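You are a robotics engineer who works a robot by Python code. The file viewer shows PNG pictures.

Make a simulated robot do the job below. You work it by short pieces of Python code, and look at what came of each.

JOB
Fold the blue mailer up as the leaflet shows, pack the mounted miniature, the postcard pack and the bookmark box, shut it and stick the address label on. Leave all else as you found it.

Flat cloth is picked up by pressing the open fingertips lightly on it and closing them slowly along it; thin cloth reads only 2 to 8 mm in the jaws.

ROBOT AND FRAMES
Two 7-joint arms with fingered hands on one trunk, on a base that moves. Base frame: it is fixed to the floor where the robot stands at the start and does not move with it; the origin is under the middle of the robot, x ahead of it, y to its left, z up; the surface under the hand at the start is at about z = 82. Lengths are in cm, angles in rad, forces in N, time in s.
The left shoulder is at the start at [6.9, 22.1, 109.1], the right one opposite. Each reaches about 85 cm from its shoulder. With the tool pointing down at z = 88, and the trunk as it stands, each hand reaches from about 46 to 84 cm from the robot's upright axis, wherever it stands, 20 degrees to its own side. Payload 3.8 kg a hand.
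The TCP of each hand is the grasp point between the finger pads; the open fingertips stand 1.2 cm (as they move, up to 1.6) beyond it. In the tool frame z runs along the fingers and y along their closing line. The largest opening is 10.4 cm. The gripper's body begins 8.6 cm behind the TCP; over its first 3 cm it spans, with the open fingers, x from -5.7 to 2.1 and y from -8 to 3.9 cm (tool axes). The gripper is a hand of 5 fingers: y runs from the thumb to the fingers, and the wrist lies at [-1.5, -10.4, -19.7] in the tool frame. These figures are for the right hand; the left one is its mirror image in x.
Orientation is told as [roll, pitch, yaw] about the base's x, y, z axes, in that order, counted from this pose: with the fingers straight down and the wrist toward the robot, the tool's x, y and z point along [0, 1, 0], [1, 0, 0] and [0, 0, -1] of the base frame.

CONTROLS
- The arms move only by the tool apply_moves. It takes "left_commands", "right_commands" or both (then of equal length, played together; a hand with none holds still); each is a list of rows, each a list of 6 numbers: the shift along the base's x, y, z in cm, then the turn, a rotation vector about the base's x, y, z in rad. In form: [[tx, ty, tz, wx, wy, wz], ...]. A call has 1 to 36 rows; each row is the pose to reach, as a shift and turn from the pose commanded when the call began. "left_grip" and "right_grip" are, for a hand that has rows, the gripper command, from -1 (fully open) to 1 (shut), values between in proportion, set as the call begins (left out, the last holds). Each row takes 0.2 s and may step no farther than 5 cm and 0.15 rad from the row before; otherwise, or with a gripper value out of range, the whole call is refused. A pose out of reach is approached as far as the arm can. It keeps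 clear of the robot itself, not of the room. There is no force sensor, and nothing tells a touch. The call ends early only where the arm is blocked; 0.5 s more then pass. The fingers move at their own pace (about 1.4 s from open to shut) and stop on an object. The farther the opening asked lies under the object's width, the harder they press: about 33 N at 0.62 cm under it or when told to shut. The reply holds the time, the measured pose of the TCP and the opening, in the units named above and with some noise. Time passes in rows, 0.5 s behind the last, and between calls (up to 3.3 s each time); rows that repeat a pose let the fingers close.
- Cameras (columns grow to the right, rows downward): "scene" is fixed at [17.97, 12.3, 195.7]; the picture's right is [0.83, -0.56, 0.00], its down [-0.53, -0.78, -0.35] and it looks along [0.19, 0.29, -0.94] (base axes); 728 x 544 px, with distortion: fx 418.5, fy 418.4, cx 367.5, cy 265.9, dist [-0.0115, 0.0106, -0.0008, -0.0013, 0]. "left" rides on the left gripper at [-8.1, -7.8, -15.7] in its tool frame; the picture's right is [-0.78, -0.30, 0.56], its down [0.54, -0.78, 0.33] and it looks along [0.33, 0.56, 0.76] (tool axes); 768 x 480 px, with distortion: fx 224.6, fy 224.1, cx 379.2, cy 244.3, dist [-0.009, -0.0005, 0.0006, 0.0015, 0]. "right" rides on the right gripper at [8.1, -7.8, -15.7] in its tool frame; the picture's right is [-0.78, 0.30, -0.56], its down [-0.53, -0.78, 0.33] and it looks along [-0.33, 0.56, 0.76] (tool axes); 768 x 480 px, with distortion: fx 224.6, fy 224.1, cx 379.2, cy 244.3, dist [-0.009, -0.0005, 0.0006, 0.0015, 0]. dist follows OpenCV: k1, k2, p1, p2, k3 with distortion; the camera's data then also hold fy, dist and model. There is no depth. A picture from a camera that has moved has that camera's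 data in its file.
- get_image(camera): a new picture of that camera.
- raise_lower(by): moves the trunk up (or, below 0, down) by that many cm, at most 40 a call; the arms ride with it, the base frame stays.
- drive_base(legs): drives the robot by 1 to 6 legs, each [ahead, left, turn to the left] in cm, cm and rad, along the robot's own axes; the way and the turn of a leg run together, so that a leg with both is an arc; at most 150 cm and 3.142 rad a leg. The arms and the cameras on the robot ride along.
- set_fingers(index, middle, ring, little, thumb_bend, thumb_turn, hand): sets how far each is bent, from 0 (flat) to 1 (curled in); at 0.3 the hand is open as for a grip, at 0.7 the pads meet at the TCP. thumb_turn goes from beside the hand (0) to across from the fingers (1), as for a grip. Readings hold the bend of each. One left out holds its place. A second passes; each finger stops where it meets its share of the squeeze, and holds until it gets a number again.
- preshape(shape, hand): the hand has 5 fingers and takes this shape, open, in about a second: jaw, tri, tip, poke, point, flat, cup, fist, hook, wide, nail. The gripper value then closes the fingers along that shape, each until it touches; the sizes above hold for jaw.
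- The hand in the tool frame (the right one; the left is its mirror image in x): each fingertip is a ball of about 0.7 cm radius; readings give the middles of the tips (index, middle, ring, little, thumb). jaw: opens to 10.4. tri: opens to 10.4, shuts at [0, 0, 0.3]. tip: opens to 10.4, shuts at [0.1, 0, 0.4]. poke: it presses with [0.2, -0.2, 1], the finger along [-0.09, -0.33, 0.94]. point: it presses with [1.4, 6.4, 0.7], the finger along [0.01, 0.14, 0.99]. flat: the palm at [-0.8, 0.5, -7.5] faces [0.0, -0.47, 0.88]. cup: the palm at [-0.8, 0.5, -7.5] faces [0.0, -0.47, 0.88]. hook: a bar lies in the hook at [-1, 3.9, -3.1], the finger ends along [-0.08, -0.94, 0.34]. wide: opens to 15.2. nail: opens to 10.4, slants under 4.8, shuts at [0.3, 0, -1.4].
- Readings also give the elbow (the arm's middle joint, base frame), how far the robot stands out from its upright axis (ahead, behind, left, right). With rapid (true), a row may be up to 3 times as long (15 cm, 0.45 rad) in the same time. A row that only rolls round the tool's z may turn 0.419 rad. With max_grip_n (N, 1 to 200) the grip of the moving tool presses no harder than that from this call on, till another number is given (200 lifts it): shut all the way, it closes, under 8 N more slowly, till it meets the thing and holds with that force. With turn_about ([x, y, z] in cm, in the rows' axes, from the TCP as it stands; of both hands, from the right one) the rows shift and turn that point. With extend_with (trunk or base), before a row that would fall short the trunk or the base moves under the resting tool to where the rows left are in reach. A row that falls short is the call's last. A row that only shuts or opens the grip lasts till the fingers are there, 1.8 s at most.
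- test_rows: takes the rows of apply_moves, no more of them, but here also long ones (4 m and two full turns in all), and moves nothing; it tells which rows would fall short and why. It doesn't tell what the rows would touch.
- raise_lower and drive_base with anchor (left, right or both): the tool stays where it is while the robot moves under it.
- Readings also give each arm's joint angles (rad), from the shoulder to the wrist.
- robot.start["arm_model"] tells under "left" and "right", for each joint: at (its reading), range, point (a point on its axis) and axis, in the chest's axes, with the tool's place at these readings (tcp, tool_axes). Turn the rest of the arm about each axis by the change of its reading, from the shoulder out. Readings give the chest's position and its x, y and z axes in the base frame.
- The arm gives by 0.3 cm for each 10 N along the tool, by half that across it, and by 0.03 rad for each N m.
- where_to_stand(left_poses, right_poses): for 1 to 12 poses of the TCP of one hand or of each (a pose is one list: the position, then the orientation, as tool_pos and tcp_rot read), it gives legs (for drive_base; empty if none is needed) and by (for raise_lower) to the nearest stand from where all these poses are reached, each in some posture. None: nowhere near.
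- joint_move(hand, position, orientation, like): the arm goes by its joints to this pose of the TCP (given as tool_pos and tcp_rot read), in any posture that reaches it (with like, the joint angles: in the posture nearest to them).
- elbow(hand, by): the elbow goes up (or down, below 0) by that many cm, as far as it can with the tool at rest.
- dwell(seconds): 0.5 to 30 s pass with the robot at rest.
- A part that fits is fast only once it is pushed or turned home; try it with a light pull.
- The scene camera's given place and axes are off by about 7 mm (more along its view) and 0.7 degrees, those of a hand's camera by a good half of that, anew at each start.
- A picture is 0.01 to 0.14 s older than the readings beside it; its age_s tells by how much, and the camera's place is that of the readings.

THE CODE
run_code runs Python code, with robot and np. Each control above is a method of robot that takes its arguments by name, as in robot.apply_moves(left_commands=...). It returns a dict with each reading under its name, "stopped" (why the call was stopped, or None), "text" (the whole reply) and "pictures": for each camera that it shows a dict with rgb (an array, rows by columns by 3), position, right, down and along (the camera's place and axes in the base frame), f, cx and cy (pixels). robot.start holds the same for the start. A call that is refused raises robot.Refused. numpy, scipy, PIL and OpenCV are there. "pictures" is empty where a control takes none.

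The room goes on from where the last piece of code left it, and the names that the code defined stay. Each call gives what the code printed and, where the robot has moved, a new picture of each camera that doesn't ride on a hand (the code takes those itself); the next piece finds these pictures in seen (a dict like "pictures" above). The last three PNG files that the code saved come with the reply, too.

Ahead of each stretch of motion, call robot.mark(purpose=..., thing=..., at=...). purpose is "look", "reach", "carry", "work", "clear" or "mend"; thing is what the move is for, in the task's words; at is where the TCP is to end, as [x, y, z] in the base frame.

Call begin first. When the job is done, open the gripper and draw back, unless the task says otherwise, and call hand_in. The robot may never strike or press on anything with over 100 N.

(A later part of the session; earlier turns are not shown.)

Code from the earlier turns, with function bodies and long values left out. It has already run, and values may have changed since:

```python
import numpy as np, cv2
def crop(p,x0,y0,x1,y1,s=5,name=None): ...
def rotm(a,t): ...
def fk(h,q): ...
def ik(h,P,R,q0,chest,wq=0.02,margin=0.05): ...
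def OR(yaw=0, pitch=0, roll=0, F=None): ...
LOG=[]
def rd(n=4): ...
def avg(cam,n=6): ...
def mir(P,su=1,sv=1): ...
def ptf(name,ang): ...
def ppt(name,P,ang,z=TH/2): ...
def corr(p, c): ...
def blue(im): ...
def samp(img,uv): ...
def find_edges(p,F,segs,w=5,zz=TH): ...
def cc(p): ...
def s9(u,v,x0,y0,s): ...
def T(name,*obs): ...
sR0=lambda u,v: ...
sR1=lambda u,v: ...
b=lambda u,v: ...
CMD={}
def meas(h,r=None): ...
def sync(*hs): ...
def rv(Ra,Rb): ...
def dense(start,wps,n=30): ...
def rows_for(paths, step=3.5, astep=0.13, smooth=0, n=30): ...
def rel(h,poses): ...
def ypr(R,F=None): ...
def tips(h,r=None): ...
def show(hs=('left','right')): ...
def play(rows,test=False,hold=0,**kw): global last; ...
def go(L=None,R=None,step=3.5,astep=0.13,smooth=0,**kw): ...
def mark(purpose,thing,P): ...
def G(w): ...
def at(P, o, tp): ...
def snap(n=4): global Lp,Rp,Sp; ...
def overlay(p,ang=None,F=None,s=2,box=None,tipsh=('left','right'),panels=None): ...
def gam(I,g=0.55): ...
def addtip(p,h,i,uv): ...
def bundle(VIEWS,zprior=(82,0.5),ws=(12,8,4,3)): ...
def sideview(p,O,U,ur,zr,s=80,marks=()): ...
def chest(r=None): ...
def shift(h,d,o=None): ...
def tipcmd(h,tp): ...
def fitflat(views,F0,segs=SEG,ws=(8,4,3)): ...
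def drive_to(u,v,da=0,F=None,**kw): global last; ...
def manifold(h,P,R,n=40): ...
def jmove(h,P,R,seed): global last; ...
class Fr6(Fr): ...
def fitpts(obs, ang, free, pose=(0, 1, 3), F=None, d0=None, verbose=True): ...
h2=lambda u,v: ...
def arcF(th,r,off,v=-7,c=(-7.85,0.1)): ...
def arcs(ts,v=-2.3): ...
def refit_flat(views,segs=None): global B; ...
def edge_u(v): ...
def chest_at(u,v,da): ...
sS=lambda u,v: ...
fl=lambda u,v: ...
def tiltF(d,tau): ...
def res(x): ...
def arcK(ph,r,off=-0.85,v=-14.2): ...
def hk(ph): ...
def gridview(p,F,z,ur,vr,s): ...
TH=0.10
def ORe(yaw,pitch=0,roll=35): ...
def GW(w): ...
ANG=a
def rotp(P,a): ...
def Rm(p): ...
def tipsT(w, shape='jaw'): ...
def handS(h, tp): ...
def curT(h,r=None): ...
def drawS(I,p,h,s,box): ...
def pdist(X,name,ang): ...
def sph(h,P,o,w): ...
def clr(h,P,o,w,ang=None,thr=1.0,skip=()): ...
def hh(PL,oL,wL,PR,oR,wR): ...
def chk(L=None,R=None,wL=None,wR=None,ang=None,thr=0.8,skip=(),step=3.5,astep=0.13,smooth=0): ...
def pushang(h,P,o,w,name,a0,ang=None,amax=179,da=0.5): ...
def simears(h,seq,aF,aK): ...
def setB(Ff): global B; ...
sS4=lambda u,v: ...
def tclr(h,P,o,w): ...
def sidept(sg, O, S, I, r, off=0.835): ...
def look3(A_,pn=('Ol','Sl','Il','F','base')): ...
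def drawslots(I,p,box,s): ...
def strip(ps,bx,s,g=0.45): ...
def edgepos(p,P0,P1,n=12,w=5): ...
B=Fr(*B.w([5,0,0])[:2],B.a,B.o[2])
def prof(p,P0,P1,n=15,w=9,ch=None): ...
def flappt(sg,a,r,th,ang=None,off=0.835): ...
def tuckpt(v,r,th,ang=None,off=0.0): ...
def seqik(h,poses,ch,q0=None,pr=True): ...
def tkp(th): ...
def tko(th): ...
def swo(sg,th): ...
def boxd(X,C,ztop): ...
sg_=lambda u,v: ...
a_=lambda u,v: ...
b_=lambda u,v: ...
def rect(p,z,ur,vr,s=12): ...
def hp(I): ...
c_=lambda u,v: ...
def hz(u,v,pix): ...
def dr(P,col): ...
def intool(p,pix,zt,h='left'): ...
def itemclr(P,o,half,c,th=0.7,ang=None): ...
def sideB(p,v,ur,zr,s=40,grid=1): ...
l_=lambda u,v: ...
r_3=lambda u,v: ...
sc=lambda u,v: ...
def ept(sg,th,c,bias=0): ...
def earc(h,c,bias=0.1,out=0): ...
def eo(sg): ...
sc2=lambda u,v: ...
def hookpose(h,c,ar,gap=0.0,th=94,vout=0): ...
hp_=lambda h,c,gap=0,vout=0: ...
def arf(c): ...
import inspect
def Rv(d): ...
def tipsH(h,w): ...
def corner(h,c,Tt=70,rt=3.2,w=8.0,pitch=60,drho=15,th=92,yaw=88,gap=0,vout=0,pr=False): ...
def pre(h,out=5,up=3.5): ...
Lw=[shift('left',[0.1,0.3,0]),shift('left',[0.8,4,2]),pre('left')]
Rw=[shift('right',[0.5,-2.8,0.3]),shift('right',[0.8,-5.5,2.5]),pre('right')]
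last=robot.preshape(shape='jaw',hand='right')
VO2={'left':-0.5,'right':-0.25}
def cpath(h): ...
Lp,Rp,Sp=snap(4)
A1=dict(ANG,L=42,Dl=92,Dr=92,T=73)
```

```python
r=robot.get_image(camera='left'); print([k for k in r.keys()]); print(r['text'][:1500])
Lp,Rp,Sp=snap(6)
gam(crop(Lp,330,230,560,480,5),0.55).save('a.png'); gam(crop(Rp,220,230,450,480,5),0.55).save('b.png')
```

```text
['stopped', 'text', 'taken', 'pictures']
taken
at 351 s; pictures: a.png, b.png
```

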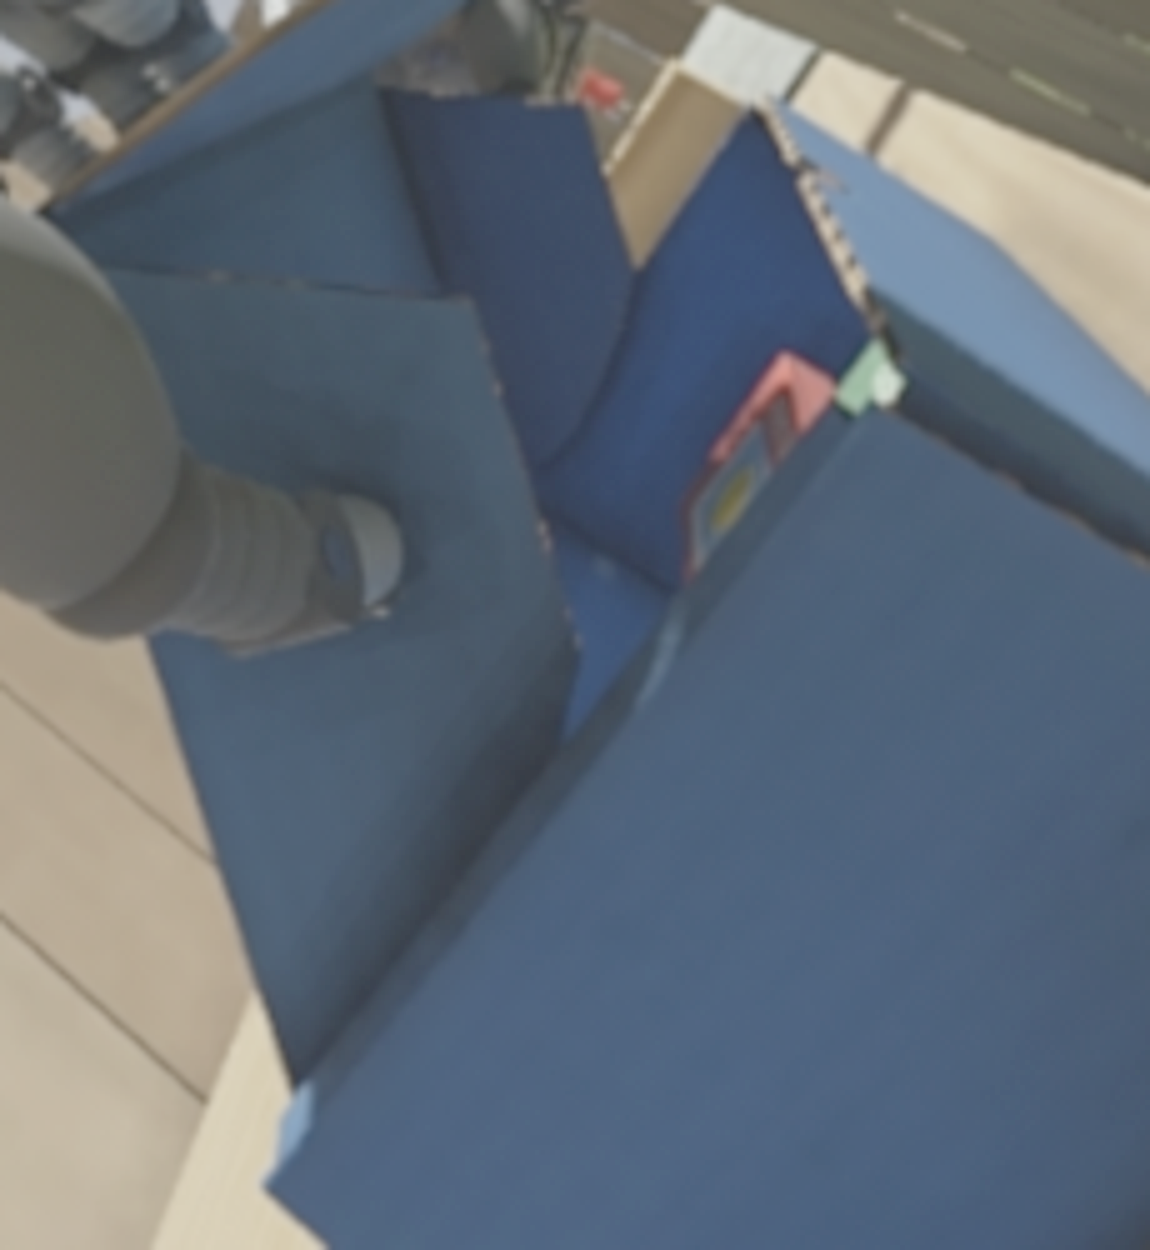

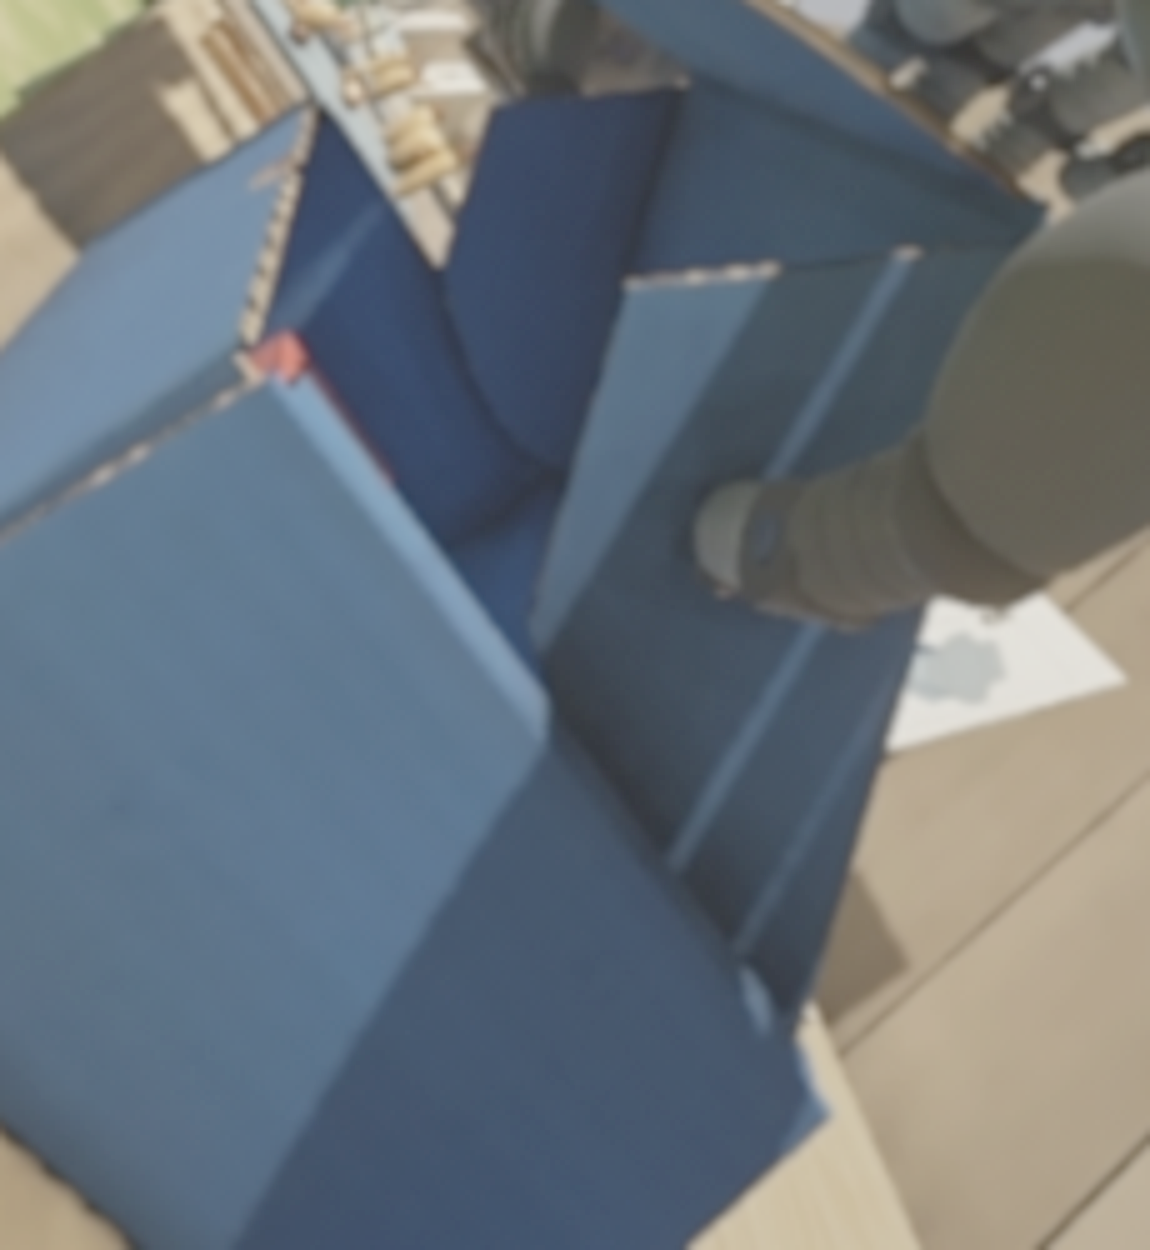

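```python
ANG.update(L=43,T=73,Dl=92,Dr=92)
def jawp(c,Tt,w=5.5,pitch=29,yaw=0,vth=0.0,gl=0,gt=0,t=None,pr=False,K_=90):
    o=OR(yaw,pitch,0); Ro=B.R.T@o
    tt=(tipsH('left',w) if t is None else t)@Ro.T; an=dict(ANG,K=K_,L=c+90-K_,T=Tt)
    Rl,tl=ptf('L',an); Rt,t2=ptf('T',an); nl=-Rl[:,2]; nt=-Rt[:,2]
    i=np.argmin(tt[:3]@nl)
    A=np.array([[nl[0],nl[2]],[nt[0],nt[2]]]); bb=[0.835+gl-TH/2-(tt[i]-tl)@nl, 0.835+gt-TH/2-(tt[4]-t2)@nt]
    x=np.linalg.solve(A,bb); P=np.array([x[0],vth-tt[4][1],x[1]])
    if pr: print(f'c {c} T {Tt} P {np.round(P,1)} finger {i} a',np.round(((P+tt[:3]-tl)@Rl)[:,0]-15.35,1),'gap',np.round((tt[:3]-tt[i])@nl,2),'thumb r',round(((P+tt[4]-t2)@Rt)[0]-30.6,2),'thumb',np.round(P+tt[4],1),'tip',np.round(tuckpt(0,6.9,Tt,an,0.135),2))
    return P,o
for w,pit in ((5.5,29),(5.5,35),(6,35),(5,35)):
    print(w,pit)
    for c,Tt in ((45,66),(52,68),(56,85),(60,100),(64,103),(68,103)): jawp(c,Tt,w,pit,pr=True)
for yaw in (0,-15,-30):
    print(yaw); seqik('left',[('now',)+shift('left',[0,0,0]),('out',)+shift('left',[-1,4,4]),('pre',jawp(45,66,yaw=yaw,pitch=33)[0]+[-1,1,4],OR(yaw,33,0)),('52',)+jawp(52,68,yaw=yaw,pitch=33),('68',)+jawp(68,103,yaw=yaw,pitch=33)],chest())
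print(B.l(chest()[0]))
```

```text
5.5 29
c 45 T 66 P [-6.7  0.  18.7] finger 1 a [16.7 16.7 17. ] gap [0.01 0.   0.21] thumb r 6.78 thumb [-9.7  0.  16.8] tip [-9.52  0.   16.09]
c 52 T 68 P [-7.2  0.  16.5] finger 1 a [15.6 15.5 15.8] gap [0.02 0.   0.25] thumb r 6.32 thumb [-10.2   0.   14.6] tip [-10.31   0.    13.71]
c 56 T 85 P [-6.   0.  14.4] finger 1 a [13.3 13.2 13.6] gap [0.02 0.   0.27] thumb r 5.43 thumb [-9.   0.  12.5] tip [-9.34  0.   10.9 ]
c 60 T 100 P [-5.   0.  12.8] finger 1 a [11.5 11.5 11.8] gap [0.03 0.   0.29] thumb r 5.02 thumb [-8.   0.  10.8] tip [-7.94  0.    8.84]
c 64 T 103 P [-4.9  0.  11.8] finger 1 a [10.9 10.9 11.1] gap [0.03 0.   0.31] thumb r 4.75 thumb [-7.8  0.   9.9] tip [-7.64  0.    7.64]
c 68 T 103 P [-4.9  0.  11.1] finger 1 a [10.6 10.5 10.8] gap [0.03 0.   0.33] thumb r 4.43 thumb [-7.9  0.   9.1] tip [-7.6   0.    6.57]
5.5 35
c 45 T 66 P [-7.1 -0.  19. ] finger 1 a [17.5 17.5 17.9] gap [0.01 0.   0.17] thumb r 6.97 thumb [-9.8  0.  16.7] tip [-9.52  0.   16.09]
c 52 T 68 P [-7.6 -0.  16.7] finger 1 a [16.4 16.3 16.7] gap [0.02 0.   0.21] thumb r 6.61 thumb [-10.4   0.   14.5] tip [-10.31   0.    13.71]
c 56 T 85 P [-6.4 -0.  14.5] finger 1 a [14.  13.9 14.3] gap [0.02 0.   0.24] thumb r 5.74 thumb [-9.2  0.  12.2] tip [-9.34  0.   10.9 ]
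c 60 T 100 P [-5.3 -0.  12.7] finger 1 a [12.1 12.  12.4] gap [0.02 0.   0.26] thumb r 5.38 thumb [-8.1  0.  10.5] tip [-7.94  0.    8.84]
c 64 T 103 P [-5.2 -0.  11.7] finger 1 a [11.4 11.4 11.7] gap [0.03 0.   0.28] thumb r 5.16 thumb [-7.9  0.   9.5] tip [-7.64  0.    7.64]
c 68 T 103 P [-5.2 -0.  10.9] finger 1 a [11.1 11.  11.3] gap [0.03 0.   0.3 ] thumb r 4.89 thumb [-8.   0.   8.7] tip [-7.6   0.    6.57]
6 35
c 45 T 66 P [-7.4 -0.  18.9] finger 1 a [17.7 17.6 18. ] gap [0.01 0.   0.17] thumb r 7.51 thumb [-10.3   0.   16.5] tip [-9.52  0.   16.09]
c 52 T 68 P [-7.9 -0.  16.6] finger 1 a [16.4 16.3 16.7] gap [0.02 0.   0.21] thumb r 7.12 thumb [-10.9   0.   14.2] tip [-10.31   0.    13.71]
c 56 T 85 P [-6.5 -0.  14.3] finger 1 a [13.8 13.8 14.1] gap [0.02 0.   0.24] thumb r 6.21 thumb [-9.4  0.  11.9] tip [-9.34  0.   10.9 ]
c 60 T 100 P [-5.3 -0.  12.5] finger 1 a [11.8 11.7 12.1] gap [0.02 0.   0.26] thumb r 5.84 thumb [-8.2  0.  10.1] tip [-7.94  0.    8.84]
c 64 T 103 P [-5.1 -0.  11.4] finger 1 a [11.1 11.  11.3] gap [0.03 0.   0.28] thumb r 5.6 thumb [-8.   0.   9.1] tip [-7.64  0.    7.64]
c 68 T 103 P [-5.1 -0.  10.6] finger 1 a [10.7 10.7 10.9] gap [0.03 0.   0.3 ] thumb r 5.32 thumb [-8.   0.   8.2] tip [-7.6   0.    6.57]
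5 35
c 45 T 66 P [-6.8 -0.  19. ] finger 1 a [17.4 17.4 17.7] gap [0.01 0.   0.17] thumb r 6.44 thumb [-9.3  0.  16.9] tip [-9.52  0.   16.09]
c 52 T 68 P [-7.4 -0.  16.8] finger 1 a [16.3 16.3 16.6] gap [0.01 0.   0.21] thumb r 6.09 thumb [-10.    0.   14.7] tip [-10.31   0.    13.71]
c 56 T 85 P [-6.3 -0.  14.7] finger 1 a [14.1 14.1 14.4] gap [0.02 0.   0.24] thumb r 5.27 thumb [-8.9  0.  12.6] tip [-9.34  0.   10.9 ]
c 60 T 100 P [-5.4 -0.  13. ] finger 1 a [12.4 12.3 12.7] gap [0.02 0.   0.26] thumb r 4.92 thumb [-7.9  0.  10.9] tip [-7.94  0.    8.84]
c 64 T 103 P [-5.3 -0.  12. ] finger 1 a [11.8 11.7 12. ] gap [0.02 0.   0.28] thumb r 4.71 thumb [-7.8  0.   9.9] tip [-7.64  0.    7.64]
c 68 T 103 P [-5.4 -0.  11.2] finger 1 a [11.4 11.4 11.7] gap [0.03 0.   0.3 ] thumb r 4.46 thumb [-7.9  0.   9.1] tip [-7.6   0.    6.57]
0
  now        e 0.0 q [ 0.17  0.34 -0.09  1.86  1.97 -1.3  -1.75] elbow [-34.  39.   9.]
  out        e 0.0 q [ 0.15  0.39  0.03  1.96  2.03 -1.35 -1.64] elbow [-35.  41.   9.]
  pre        e 0.0 q [ 0.2  -0.2  -1.05  2.33 -1.04 -1.63  0.53] elbow [-36.  21.   8.]
  52         e 0.0 q [ 0.11 -0.08 -1.05  2.25 -1.05 -1.49  0.71] elbow [-39.  25.   7.]
  68         e 0.0 q [ 0.1  -0.   -0.99  2.13 -1.01 -1.37  0.86] elbow [-39.  27.   7.]
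-15
  now        e 0.0 q [ 0.17  0.34 -0.09  1.86  1.97 -1.3  -1.75] elbow [-34.  39.   9.]
  out        e 0.0 q [ 0.15  0.39  0.03  1.96  2.03 -1.35 -1.64] elbow [-35.  41.   9.]
  pre        e 0.0 q [ 0.29 -0.04 -0.97  2.44 -0.67 -1.58  0.47] elbow [-33.  26.   8.]
  52         e 0.0 q [ 0.18  0.08 -1.    2.36 -0.71 -1.39  0.62] elbow [-36.  29.   7.]
  68         e 0.0 q [ 0.14  0.16 -0.95  2.24 -0.71 -1.23  0.75] elbow [-37.  32.   7.]
-30
  now        e 0.0 q [ 0.17  0.34 -0.09  1.86  1.97 -1.3  -1.75] elbow [-34.  39.   9.]
  out        e 0.0 q [ 0.15  0.39  0.03  1.96  2.03 -1.35 -1.64] elbow [-35.  41.   9.]
  pre        e 1.0 q [ 0.69  0.3  -0.98  2.46 -0.09 -1.57  0.74] elbow [-22.  35.  13.]
  52         e 0.0 q [ 0.46  0.37 -1.02  2.43 -0.27 -1.33  0.74] elbow [-28.  37.  10.]
  68         e 0.0 q [ 0.39  0.43 -1.02  2.31 -0.34 -1.13  0.81] elbow [-30.  39.  10.]
[-45.653   8.206  36.53 ]
at 351 s; pictures: none, as the robot has not moved
```

```python
from scipy.optimize import brentq
def jawa(c,Tt,a=12.3,w=5.5,yaw=0,vth=0,gl=0,gt=0,t=None,pr=False,K_=90):
    def f_(p):
        P,o=jawp(c,Tt,w,p,yaw,vth,gl,gt,t,False,K_); tt=(tipsH('left',w) if t is None else t)@(B.R.T@o).T; Rl,tl=ptf('L',dict(ANG,K=K_,L=c+90-K_))
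        return ((P+tt[1]-tl)@Rl)[0]-15.35-a
    p=brentq(f_,-30,70)
    if pr: print('pitch',round(p,1),end=' ')
    return jawp(c,Tt,w,p,yaw,vth,gl,gt,t,pr,K_)
seqJ=[(44,70,13.0),(50,70,13.0),(54,82,12.5),(58,96,12.0),(62,103,11.6),(68,102,11.4)]
for c,Tt,a in seqJ: jawa(c,Tt,a,pr=True)
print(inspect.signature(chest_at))
c0,cR=chest()
for dz in (0,12):
  for yaw in (0,-12):
    print('dz',dz,'yaw',yaw); P0,o0=jawa(44,70,13,yaw=yaw)
    seqik('left',[('now',)+shift('left',[0,0,0]),('out',)+shift('left',[-1,4,4]),('pre',P0+[0,1,3],o0)]+[(str(c),)+jawa(c,Tt,a,yaw=yaw) for c,Tt,a in seqJ[1::2]],(c0+[0,0,dz],cR))
  seqik('right',[('now',)+shift('right',[0,0,0]),('out',)+shift('right',[1,-4,4]),('over',np.array([11,-4,14.]),OR(87,20,0)),('stop',np.array([9,0,5.]),OR(87,15,0))],(c0+[0,0,dz],cR))
```

```text
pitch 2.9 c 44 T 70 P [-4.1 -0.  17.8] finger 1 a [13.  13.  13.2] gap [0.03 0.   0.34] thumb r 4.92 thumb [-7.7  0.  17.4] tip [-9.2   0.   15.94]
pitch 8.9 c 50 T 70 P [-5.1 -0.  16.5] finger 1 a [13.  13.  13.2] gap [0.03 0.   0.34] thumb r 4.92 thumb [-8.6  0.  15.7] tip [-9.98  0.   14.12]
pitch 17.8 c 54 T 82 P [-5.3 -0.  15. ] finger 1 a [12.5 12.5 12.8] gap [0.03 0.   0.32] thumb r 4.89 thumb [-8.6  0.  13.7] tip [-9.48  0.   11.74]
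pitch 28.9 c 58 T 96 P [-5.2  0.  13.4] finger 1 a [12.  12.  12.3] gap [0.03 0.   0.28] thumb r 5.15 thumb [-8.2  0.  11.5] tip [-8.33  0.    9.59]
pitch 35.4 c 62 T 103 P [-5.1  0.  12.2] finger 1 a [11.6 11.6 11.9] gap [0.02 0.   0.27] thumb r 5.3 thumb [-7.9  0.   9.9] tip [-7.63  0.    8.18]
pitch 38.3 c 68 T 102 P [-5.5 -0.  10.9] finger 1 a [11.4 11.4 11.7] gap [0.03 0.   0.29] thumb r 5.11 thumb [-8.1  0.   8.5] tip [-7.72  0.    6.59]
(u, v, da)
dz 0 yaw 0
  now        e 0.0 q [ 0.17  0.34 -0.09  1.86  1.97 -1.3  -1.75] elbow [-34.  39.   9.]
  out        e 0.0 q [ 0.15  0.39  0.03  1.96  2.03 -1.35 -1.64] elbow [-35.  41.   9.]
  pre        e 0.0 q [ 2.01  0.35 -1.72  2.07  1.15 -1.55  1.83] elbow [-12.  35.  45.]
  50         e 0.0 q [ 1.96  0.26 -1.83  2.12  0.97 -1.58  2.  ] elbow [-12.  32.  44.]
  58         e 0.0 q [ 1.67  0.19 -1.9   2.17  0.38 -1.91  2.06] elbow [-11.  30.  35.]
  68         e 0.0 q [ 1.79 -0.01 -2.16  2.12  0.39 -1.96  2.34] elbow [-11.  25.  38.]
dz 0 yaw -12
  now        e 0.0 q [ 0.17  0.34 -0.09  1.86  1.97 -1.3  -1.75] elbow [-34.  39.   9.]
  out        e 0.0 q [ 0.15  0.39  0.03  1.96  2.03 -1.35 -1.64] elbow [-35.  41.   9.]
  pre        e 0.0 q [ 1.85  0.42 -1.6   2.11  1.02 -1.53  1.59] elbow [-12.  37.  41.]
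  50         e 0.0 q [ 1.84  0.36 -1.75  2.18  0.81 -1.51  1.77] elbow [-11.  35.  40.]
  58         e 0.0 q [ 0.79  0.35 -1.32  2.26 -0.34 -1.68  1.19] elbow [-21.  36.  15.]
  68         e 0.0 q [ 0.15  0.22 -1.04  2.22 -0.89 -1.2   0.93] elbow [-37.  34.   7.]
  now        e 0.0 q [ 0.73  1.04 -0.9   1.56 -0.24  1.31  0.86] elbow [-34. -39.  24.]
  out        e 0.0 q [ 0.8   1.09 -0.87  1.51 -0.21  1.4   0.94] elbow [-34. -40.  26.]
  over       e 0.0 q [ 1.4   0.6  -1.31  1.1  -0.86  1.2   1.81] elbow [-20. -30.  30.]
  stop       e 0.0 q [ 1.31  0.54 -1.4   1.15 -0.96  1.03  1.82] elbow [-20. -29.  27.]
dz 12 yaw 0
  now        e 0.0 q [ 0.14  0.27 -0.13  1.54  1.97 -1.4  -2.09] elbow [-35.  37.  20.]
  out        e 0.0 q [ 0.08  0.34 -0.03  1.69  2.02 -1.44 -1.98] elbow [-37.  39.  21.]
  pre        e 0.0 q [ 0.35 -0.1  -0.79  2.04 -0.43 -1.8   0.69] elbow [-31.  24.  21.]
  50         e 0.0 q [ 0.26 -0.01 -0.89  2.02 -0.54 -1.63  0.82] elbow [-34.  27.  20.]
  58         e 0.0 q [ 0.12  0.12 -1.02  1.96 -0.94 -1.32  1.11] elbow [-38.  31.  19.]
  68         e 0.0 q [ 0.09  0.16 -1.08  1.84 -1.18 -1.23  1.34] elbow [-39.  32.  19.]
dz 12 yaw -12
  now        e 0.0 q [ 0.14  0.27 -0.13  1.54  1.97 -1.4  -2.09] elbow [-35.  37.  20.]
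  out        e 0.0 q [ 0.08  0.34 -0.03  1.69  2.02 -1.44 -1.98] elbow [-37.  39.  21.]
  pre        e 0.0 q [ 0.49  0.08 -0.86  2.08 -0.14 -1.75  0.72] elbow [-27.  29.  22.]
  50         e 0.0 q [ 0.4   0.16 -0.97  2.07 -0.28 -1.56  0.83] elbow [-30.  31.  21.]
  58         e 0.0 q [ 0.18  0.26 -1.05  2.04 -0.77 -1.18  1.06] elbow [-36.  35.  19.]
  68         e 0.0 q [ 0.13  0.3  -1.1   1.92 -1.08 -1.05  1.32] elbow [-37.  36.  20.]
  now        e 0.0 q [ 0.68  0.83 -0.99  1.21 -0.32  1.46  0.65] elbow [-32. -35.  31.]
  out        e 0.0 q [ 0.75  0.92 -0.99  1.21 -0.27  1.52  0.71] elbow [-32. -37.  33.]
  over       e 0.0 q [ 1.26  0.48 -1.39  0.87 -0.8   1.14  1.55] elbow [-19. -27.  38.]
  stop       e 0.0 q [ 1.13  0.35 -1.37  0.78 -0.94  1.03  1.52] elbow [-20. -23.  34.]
at 351 s; pictures: none, as the robot has not moved
```

```python
print([ (k,last[k]) for k in last if 'trunk' in k or 'stands' in k])
YW=-8
P0,o0=jawa(44,70,13,yaw=YW,vth=0.5)
Lw=[shift('left',[-0.6,3.0,1.6]),(np.array([-5,10,24.]),OR(-45,25,5)),(P0+[-0.3,1.5,4],o0),(P0+[0,0,0.8],o0)]
full=Lw+[jawa(c,Tt,a,yaw=YW,vth=0.5) for c,Tt,a in seqJ[1:]]
r=go(L=full,test=True,step=5,astep=0.15)
chk(L=Lw,wL=lambda i: 8 if i<4 else 6,step=3.5,astep=0.14,smooth=6,thr=1.2)
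```

```text
[('trunk travel left (down, up)', [-25.8, 19.9]), ('stands out', [50.5, 37.8, 46.5, 53.5])]
19 rows: left hand would fall short: row 7, 8, 9, 10, 11, 12, 13, 14, 15 (row 7: joint 4 at its end (1 is at the shoulder); short by 0.6 cm and 0.087 rad; another posture of the arm reaches the last pose; with extend_with the robot looks for a place from which the rows are in reach)
left fingertips at the last pose, as now bent (base frame): [[36.9, 35.7, 95.4], [36.9, 37.4, 95.4], [36.2, 39.0, 95.3], [35.5, 40.6, 96.3], [29.9, 36.4, 89.9]]
 0 L[-3.9 11.7 17.1]  []   
 1 L[-4.  11.7 17.7]  []   
 2 L[-4.2 11.6 18.5]  []   
 3 L[-4.3 11.3 19.3]  []   
 4 L[-4.4 11.1 20.1]  []   
 5 L[-4.5 10.9 21. ]  []   
 6 L[-4.7 10.6 21.8] IK1.0 []   
 7 L[-4.8 10.4 22.6] IK2.0 []   
 8 L[-4.9 10.  23.3] IK2.3 []   
 9 L[-4.9  9.2 23.6] IK2.0 []   
10 L[-4.9  7.8 23.4] IK1.0 []   
11 L[-4.8  6.2 23. ]  []   
12 L[-4.7  4.6 22.6]  []   
13 L[-4.6  3.  22.2]  []   
14 L[-4.5  1.6 21.6]  []   
15 L[-4.2  0.  18.7]  ['L:IDXtip 0.51', 'T:THUMBtip 0.91']   
left [ 1.92  0.37 -1.72  2.1   1.03 -1.49  1.73]
at 351 s; pictures: scene
```

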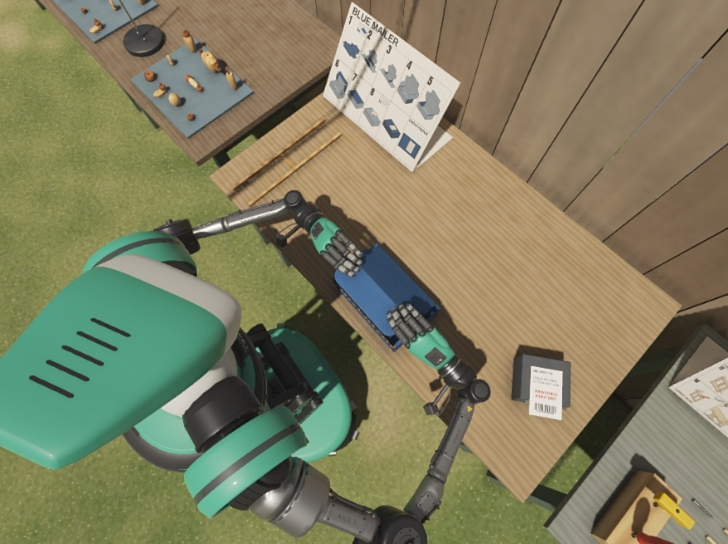

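```python
mark('reach','tuck flap of the lid',B.l(CMD['left'][0]))
r=robot.raise_lower(by=12,anchor='both'); last=r; LOG.append(r); print(r['stopped'],B.l(chest()[0])); show()
CM0=dict(CMD); sync()
Lw=[shift('left',[-0.6,3.0,1.6]),(np.array([-5,10,23.]),OR(-45,25,5)),(P0+[-0.3,1.5,4],o0),(P0+[0,0,0.8],o0)]
full=Lw+[jawa(c,Tt,a,yaw=YW,vth=0.5) for c,Tt,a in seqJ[1:]]
r=go(L=full,test=True,step=5,astep=0.15)
Lp,Rp,Sp=snap(4)
gam(overlay(Lp,ANG,s=2,panels=['L','T','Dl','Dr','Ol','Or']),0.7).save('a.png'); gam(overlay(Rp,ANG,s=2,panels=['L','T','Dl','Dr','Ol','Or']),0.7).save('b.png')
```

```text
None [-48.299   8.478  48.65 ]
left: tcp [-3.45  9.01 15.02] ypr [-127.1   51.3   46.6] dev [-0.15 -0.02 -0.2 ] [-0.003 -0.001  0.002] w 7.35 idx [-5.55  6.42 18.  ] mid [-4.    6.61 18.71] thumb [-1.64 10.99 11.35]
   bend [0.42, 0.42, 0.47, 0.48, 0.41, 0.99] q [0.213, 0.483, -0.426, 1.419, 2.281, -1.239, -2.241] elbow [-33.  42.  23.]
right: tcp [-3.59 -9.4  14.96] ypr [127.2  50.9 -46.4] dev [-0.29 -0.12 -0.26] [-0.004 -0.003  0.002] w 7.68 idx [-5.7  -6.84 17.97] mid [-4.13 -6.98 18.74] thumb [ -1.69 -11.46  11.18]
   bend [0.42, 0.42, 0.46, 0.46, 0.39, 0.99] q [0.661, 0.752, -1.012, 1.054, -0.342, 1.518, 0.653] elbow [-32. -33.  31.]
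19 rows: every row is in reach
left fingertips at the last pose, as now bent (base frame): [[37.1, 35.8, 95.5], [37.1, 37.5, 95.5], [36.4, 39.1, 95.4], [35.7, 40.7, 96.4], [30.1, 36.5, 89.9]]
at 353 s; pictures: scene, a.png, b.png
```

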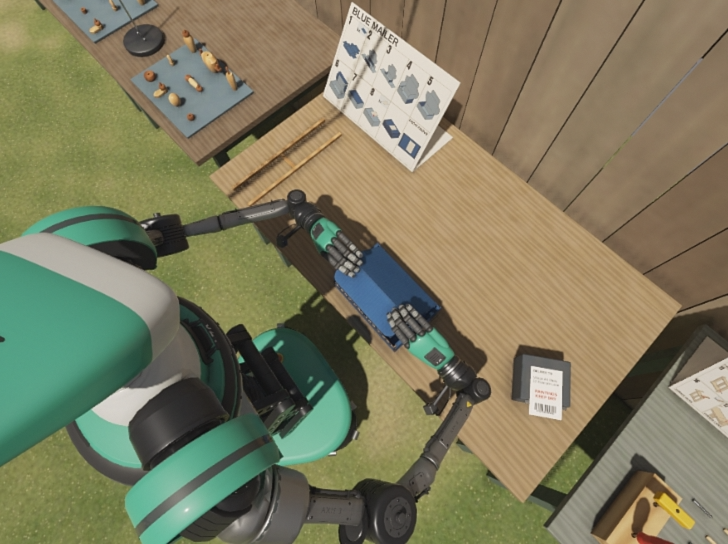

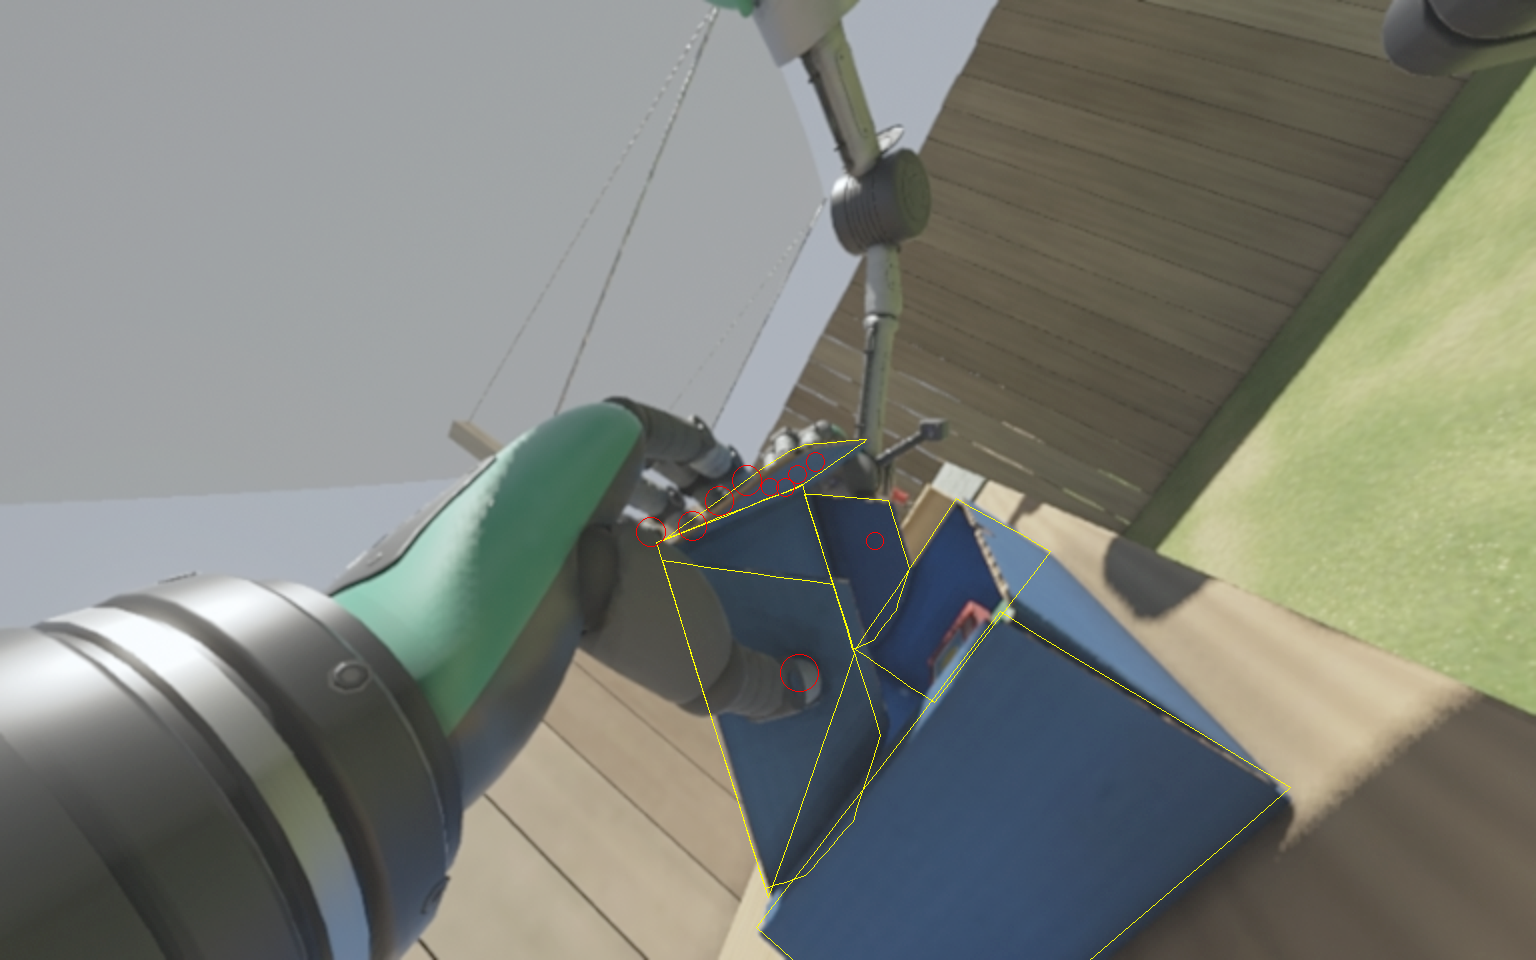

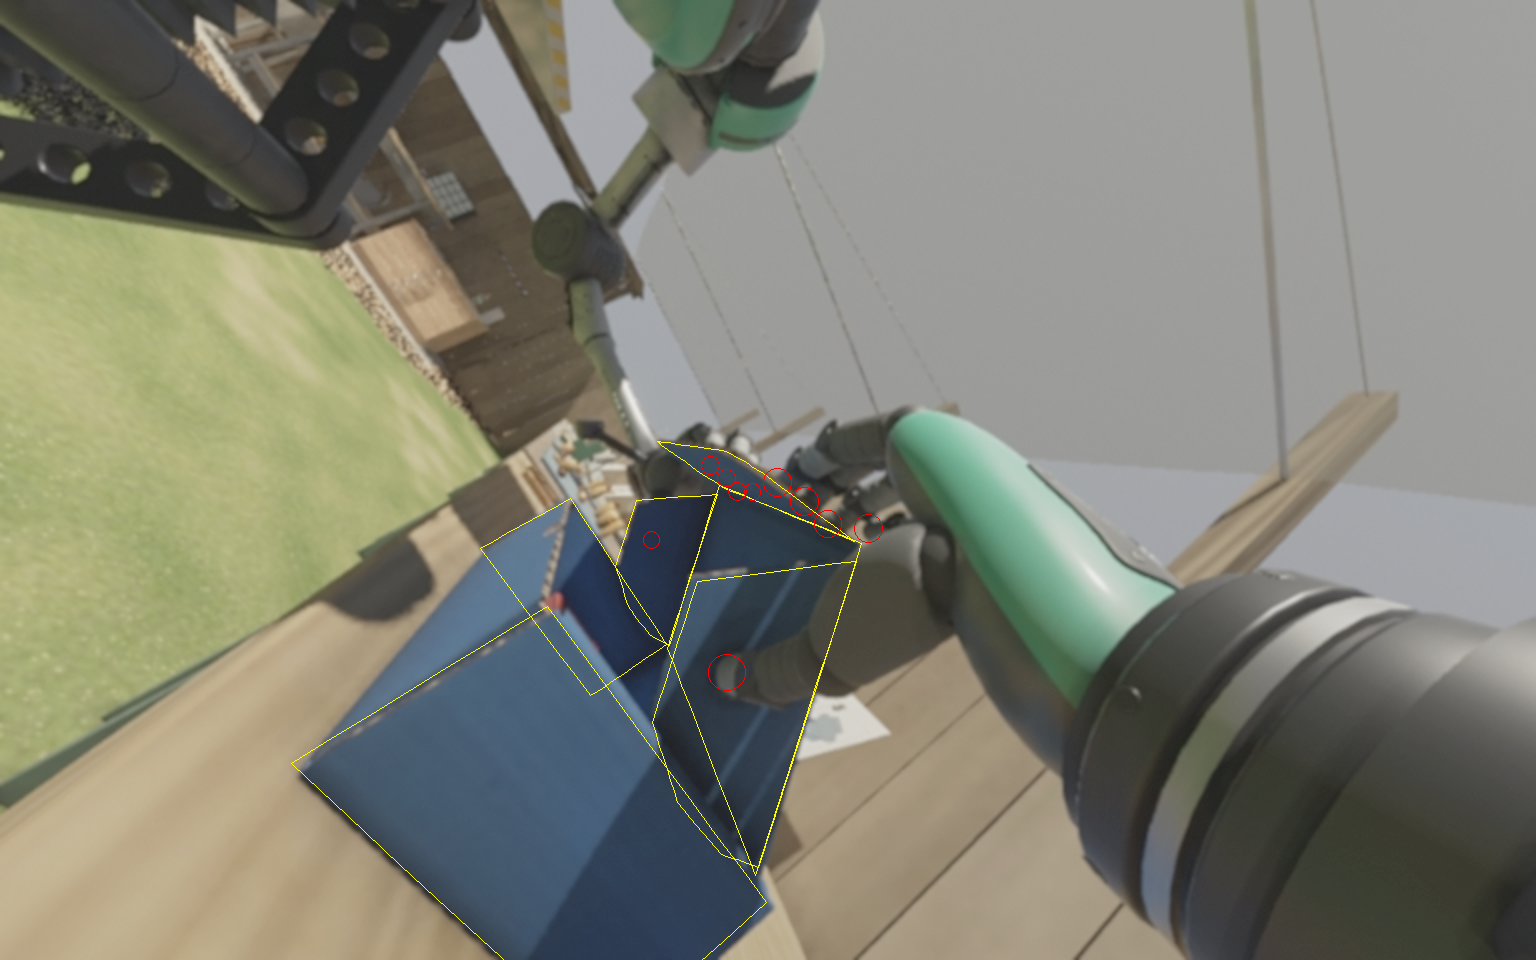

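```python
mark('reach','tuck flap of the lid',Lw[-1][0])
Rk=shift('right',[0,-0.5,0])
r=go(L=Lw[:2],R=[Rk,Rk],step=3.0,astep=0.14,smooth=4)
r=go(L=[Lw[2],(P0+[0,0,1.2],o0)],step=[3.5,2],astep=0.14,smooth=5,left_grip=G(5.5))
show()
Lp,Rp,Sp=snap(4)
gam(overlay(Lp,ANG,s=2,panels=['L','T','F','Ol','Or']),0.7).save('a.png'); gam(overlay(Rp,ANG,s=2,panels=['L','T','Dl','Dr','Ol','Or']),0.7).save('b.png'); gam(overlay(Sp,ANG,s=5,box=(290,170,490,360),panels=['L','T','F','K','Ol','Or']),0.7).save('c.png')
```

```text
["left joints allow a turn about the tool's z of: [5.061, -0.524]", "right joints allow a turn about the tool's z of: [4.887, -6.283]"]
["left joints allow a turn about the tool's z of: [4.014, -0.524]"]
left: tcp [-4.2  -0.03 19.15] ypr [-8.1  3.5 -0.1] dev [-0.03 -0.04  0.09] [-0.002  0.002 -0.002] w 5.47 idx [-0.82 -1.13 18.86] mid [-0.63  0.68 18.99] thumb [-7.59  0.43 18.54]
   bend [0.48, 0.49, 0.49, 0.49, 0.51, 1.0] q [0.41, 0.054, -0.843, 1.963, -0.173, -1.681, 0.761] elbow [-30.  28.  22.]
right: tcp [-3.47 -9.8  15.03] ypr [127.1  51.1 -46.5] dev [0.12 0.09 0.07] [ 0.002  0.001 -0.002] w 7.75 idx [-5.6  -7.13 18.18] mid [-4.07 -7.31 18.82] thumb [ -1.57 -11.87  11.24]
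   bend [0.4, 0.41, 0.46, 0.46, 0.39, 0.99] q [0.663, 0.756, -1.011, 1.047, -0.339, 1.529, 0.654] elbow [-33. -33.  31.]
at 358 s; pictures: scene, a.png, b.png, c.png
```

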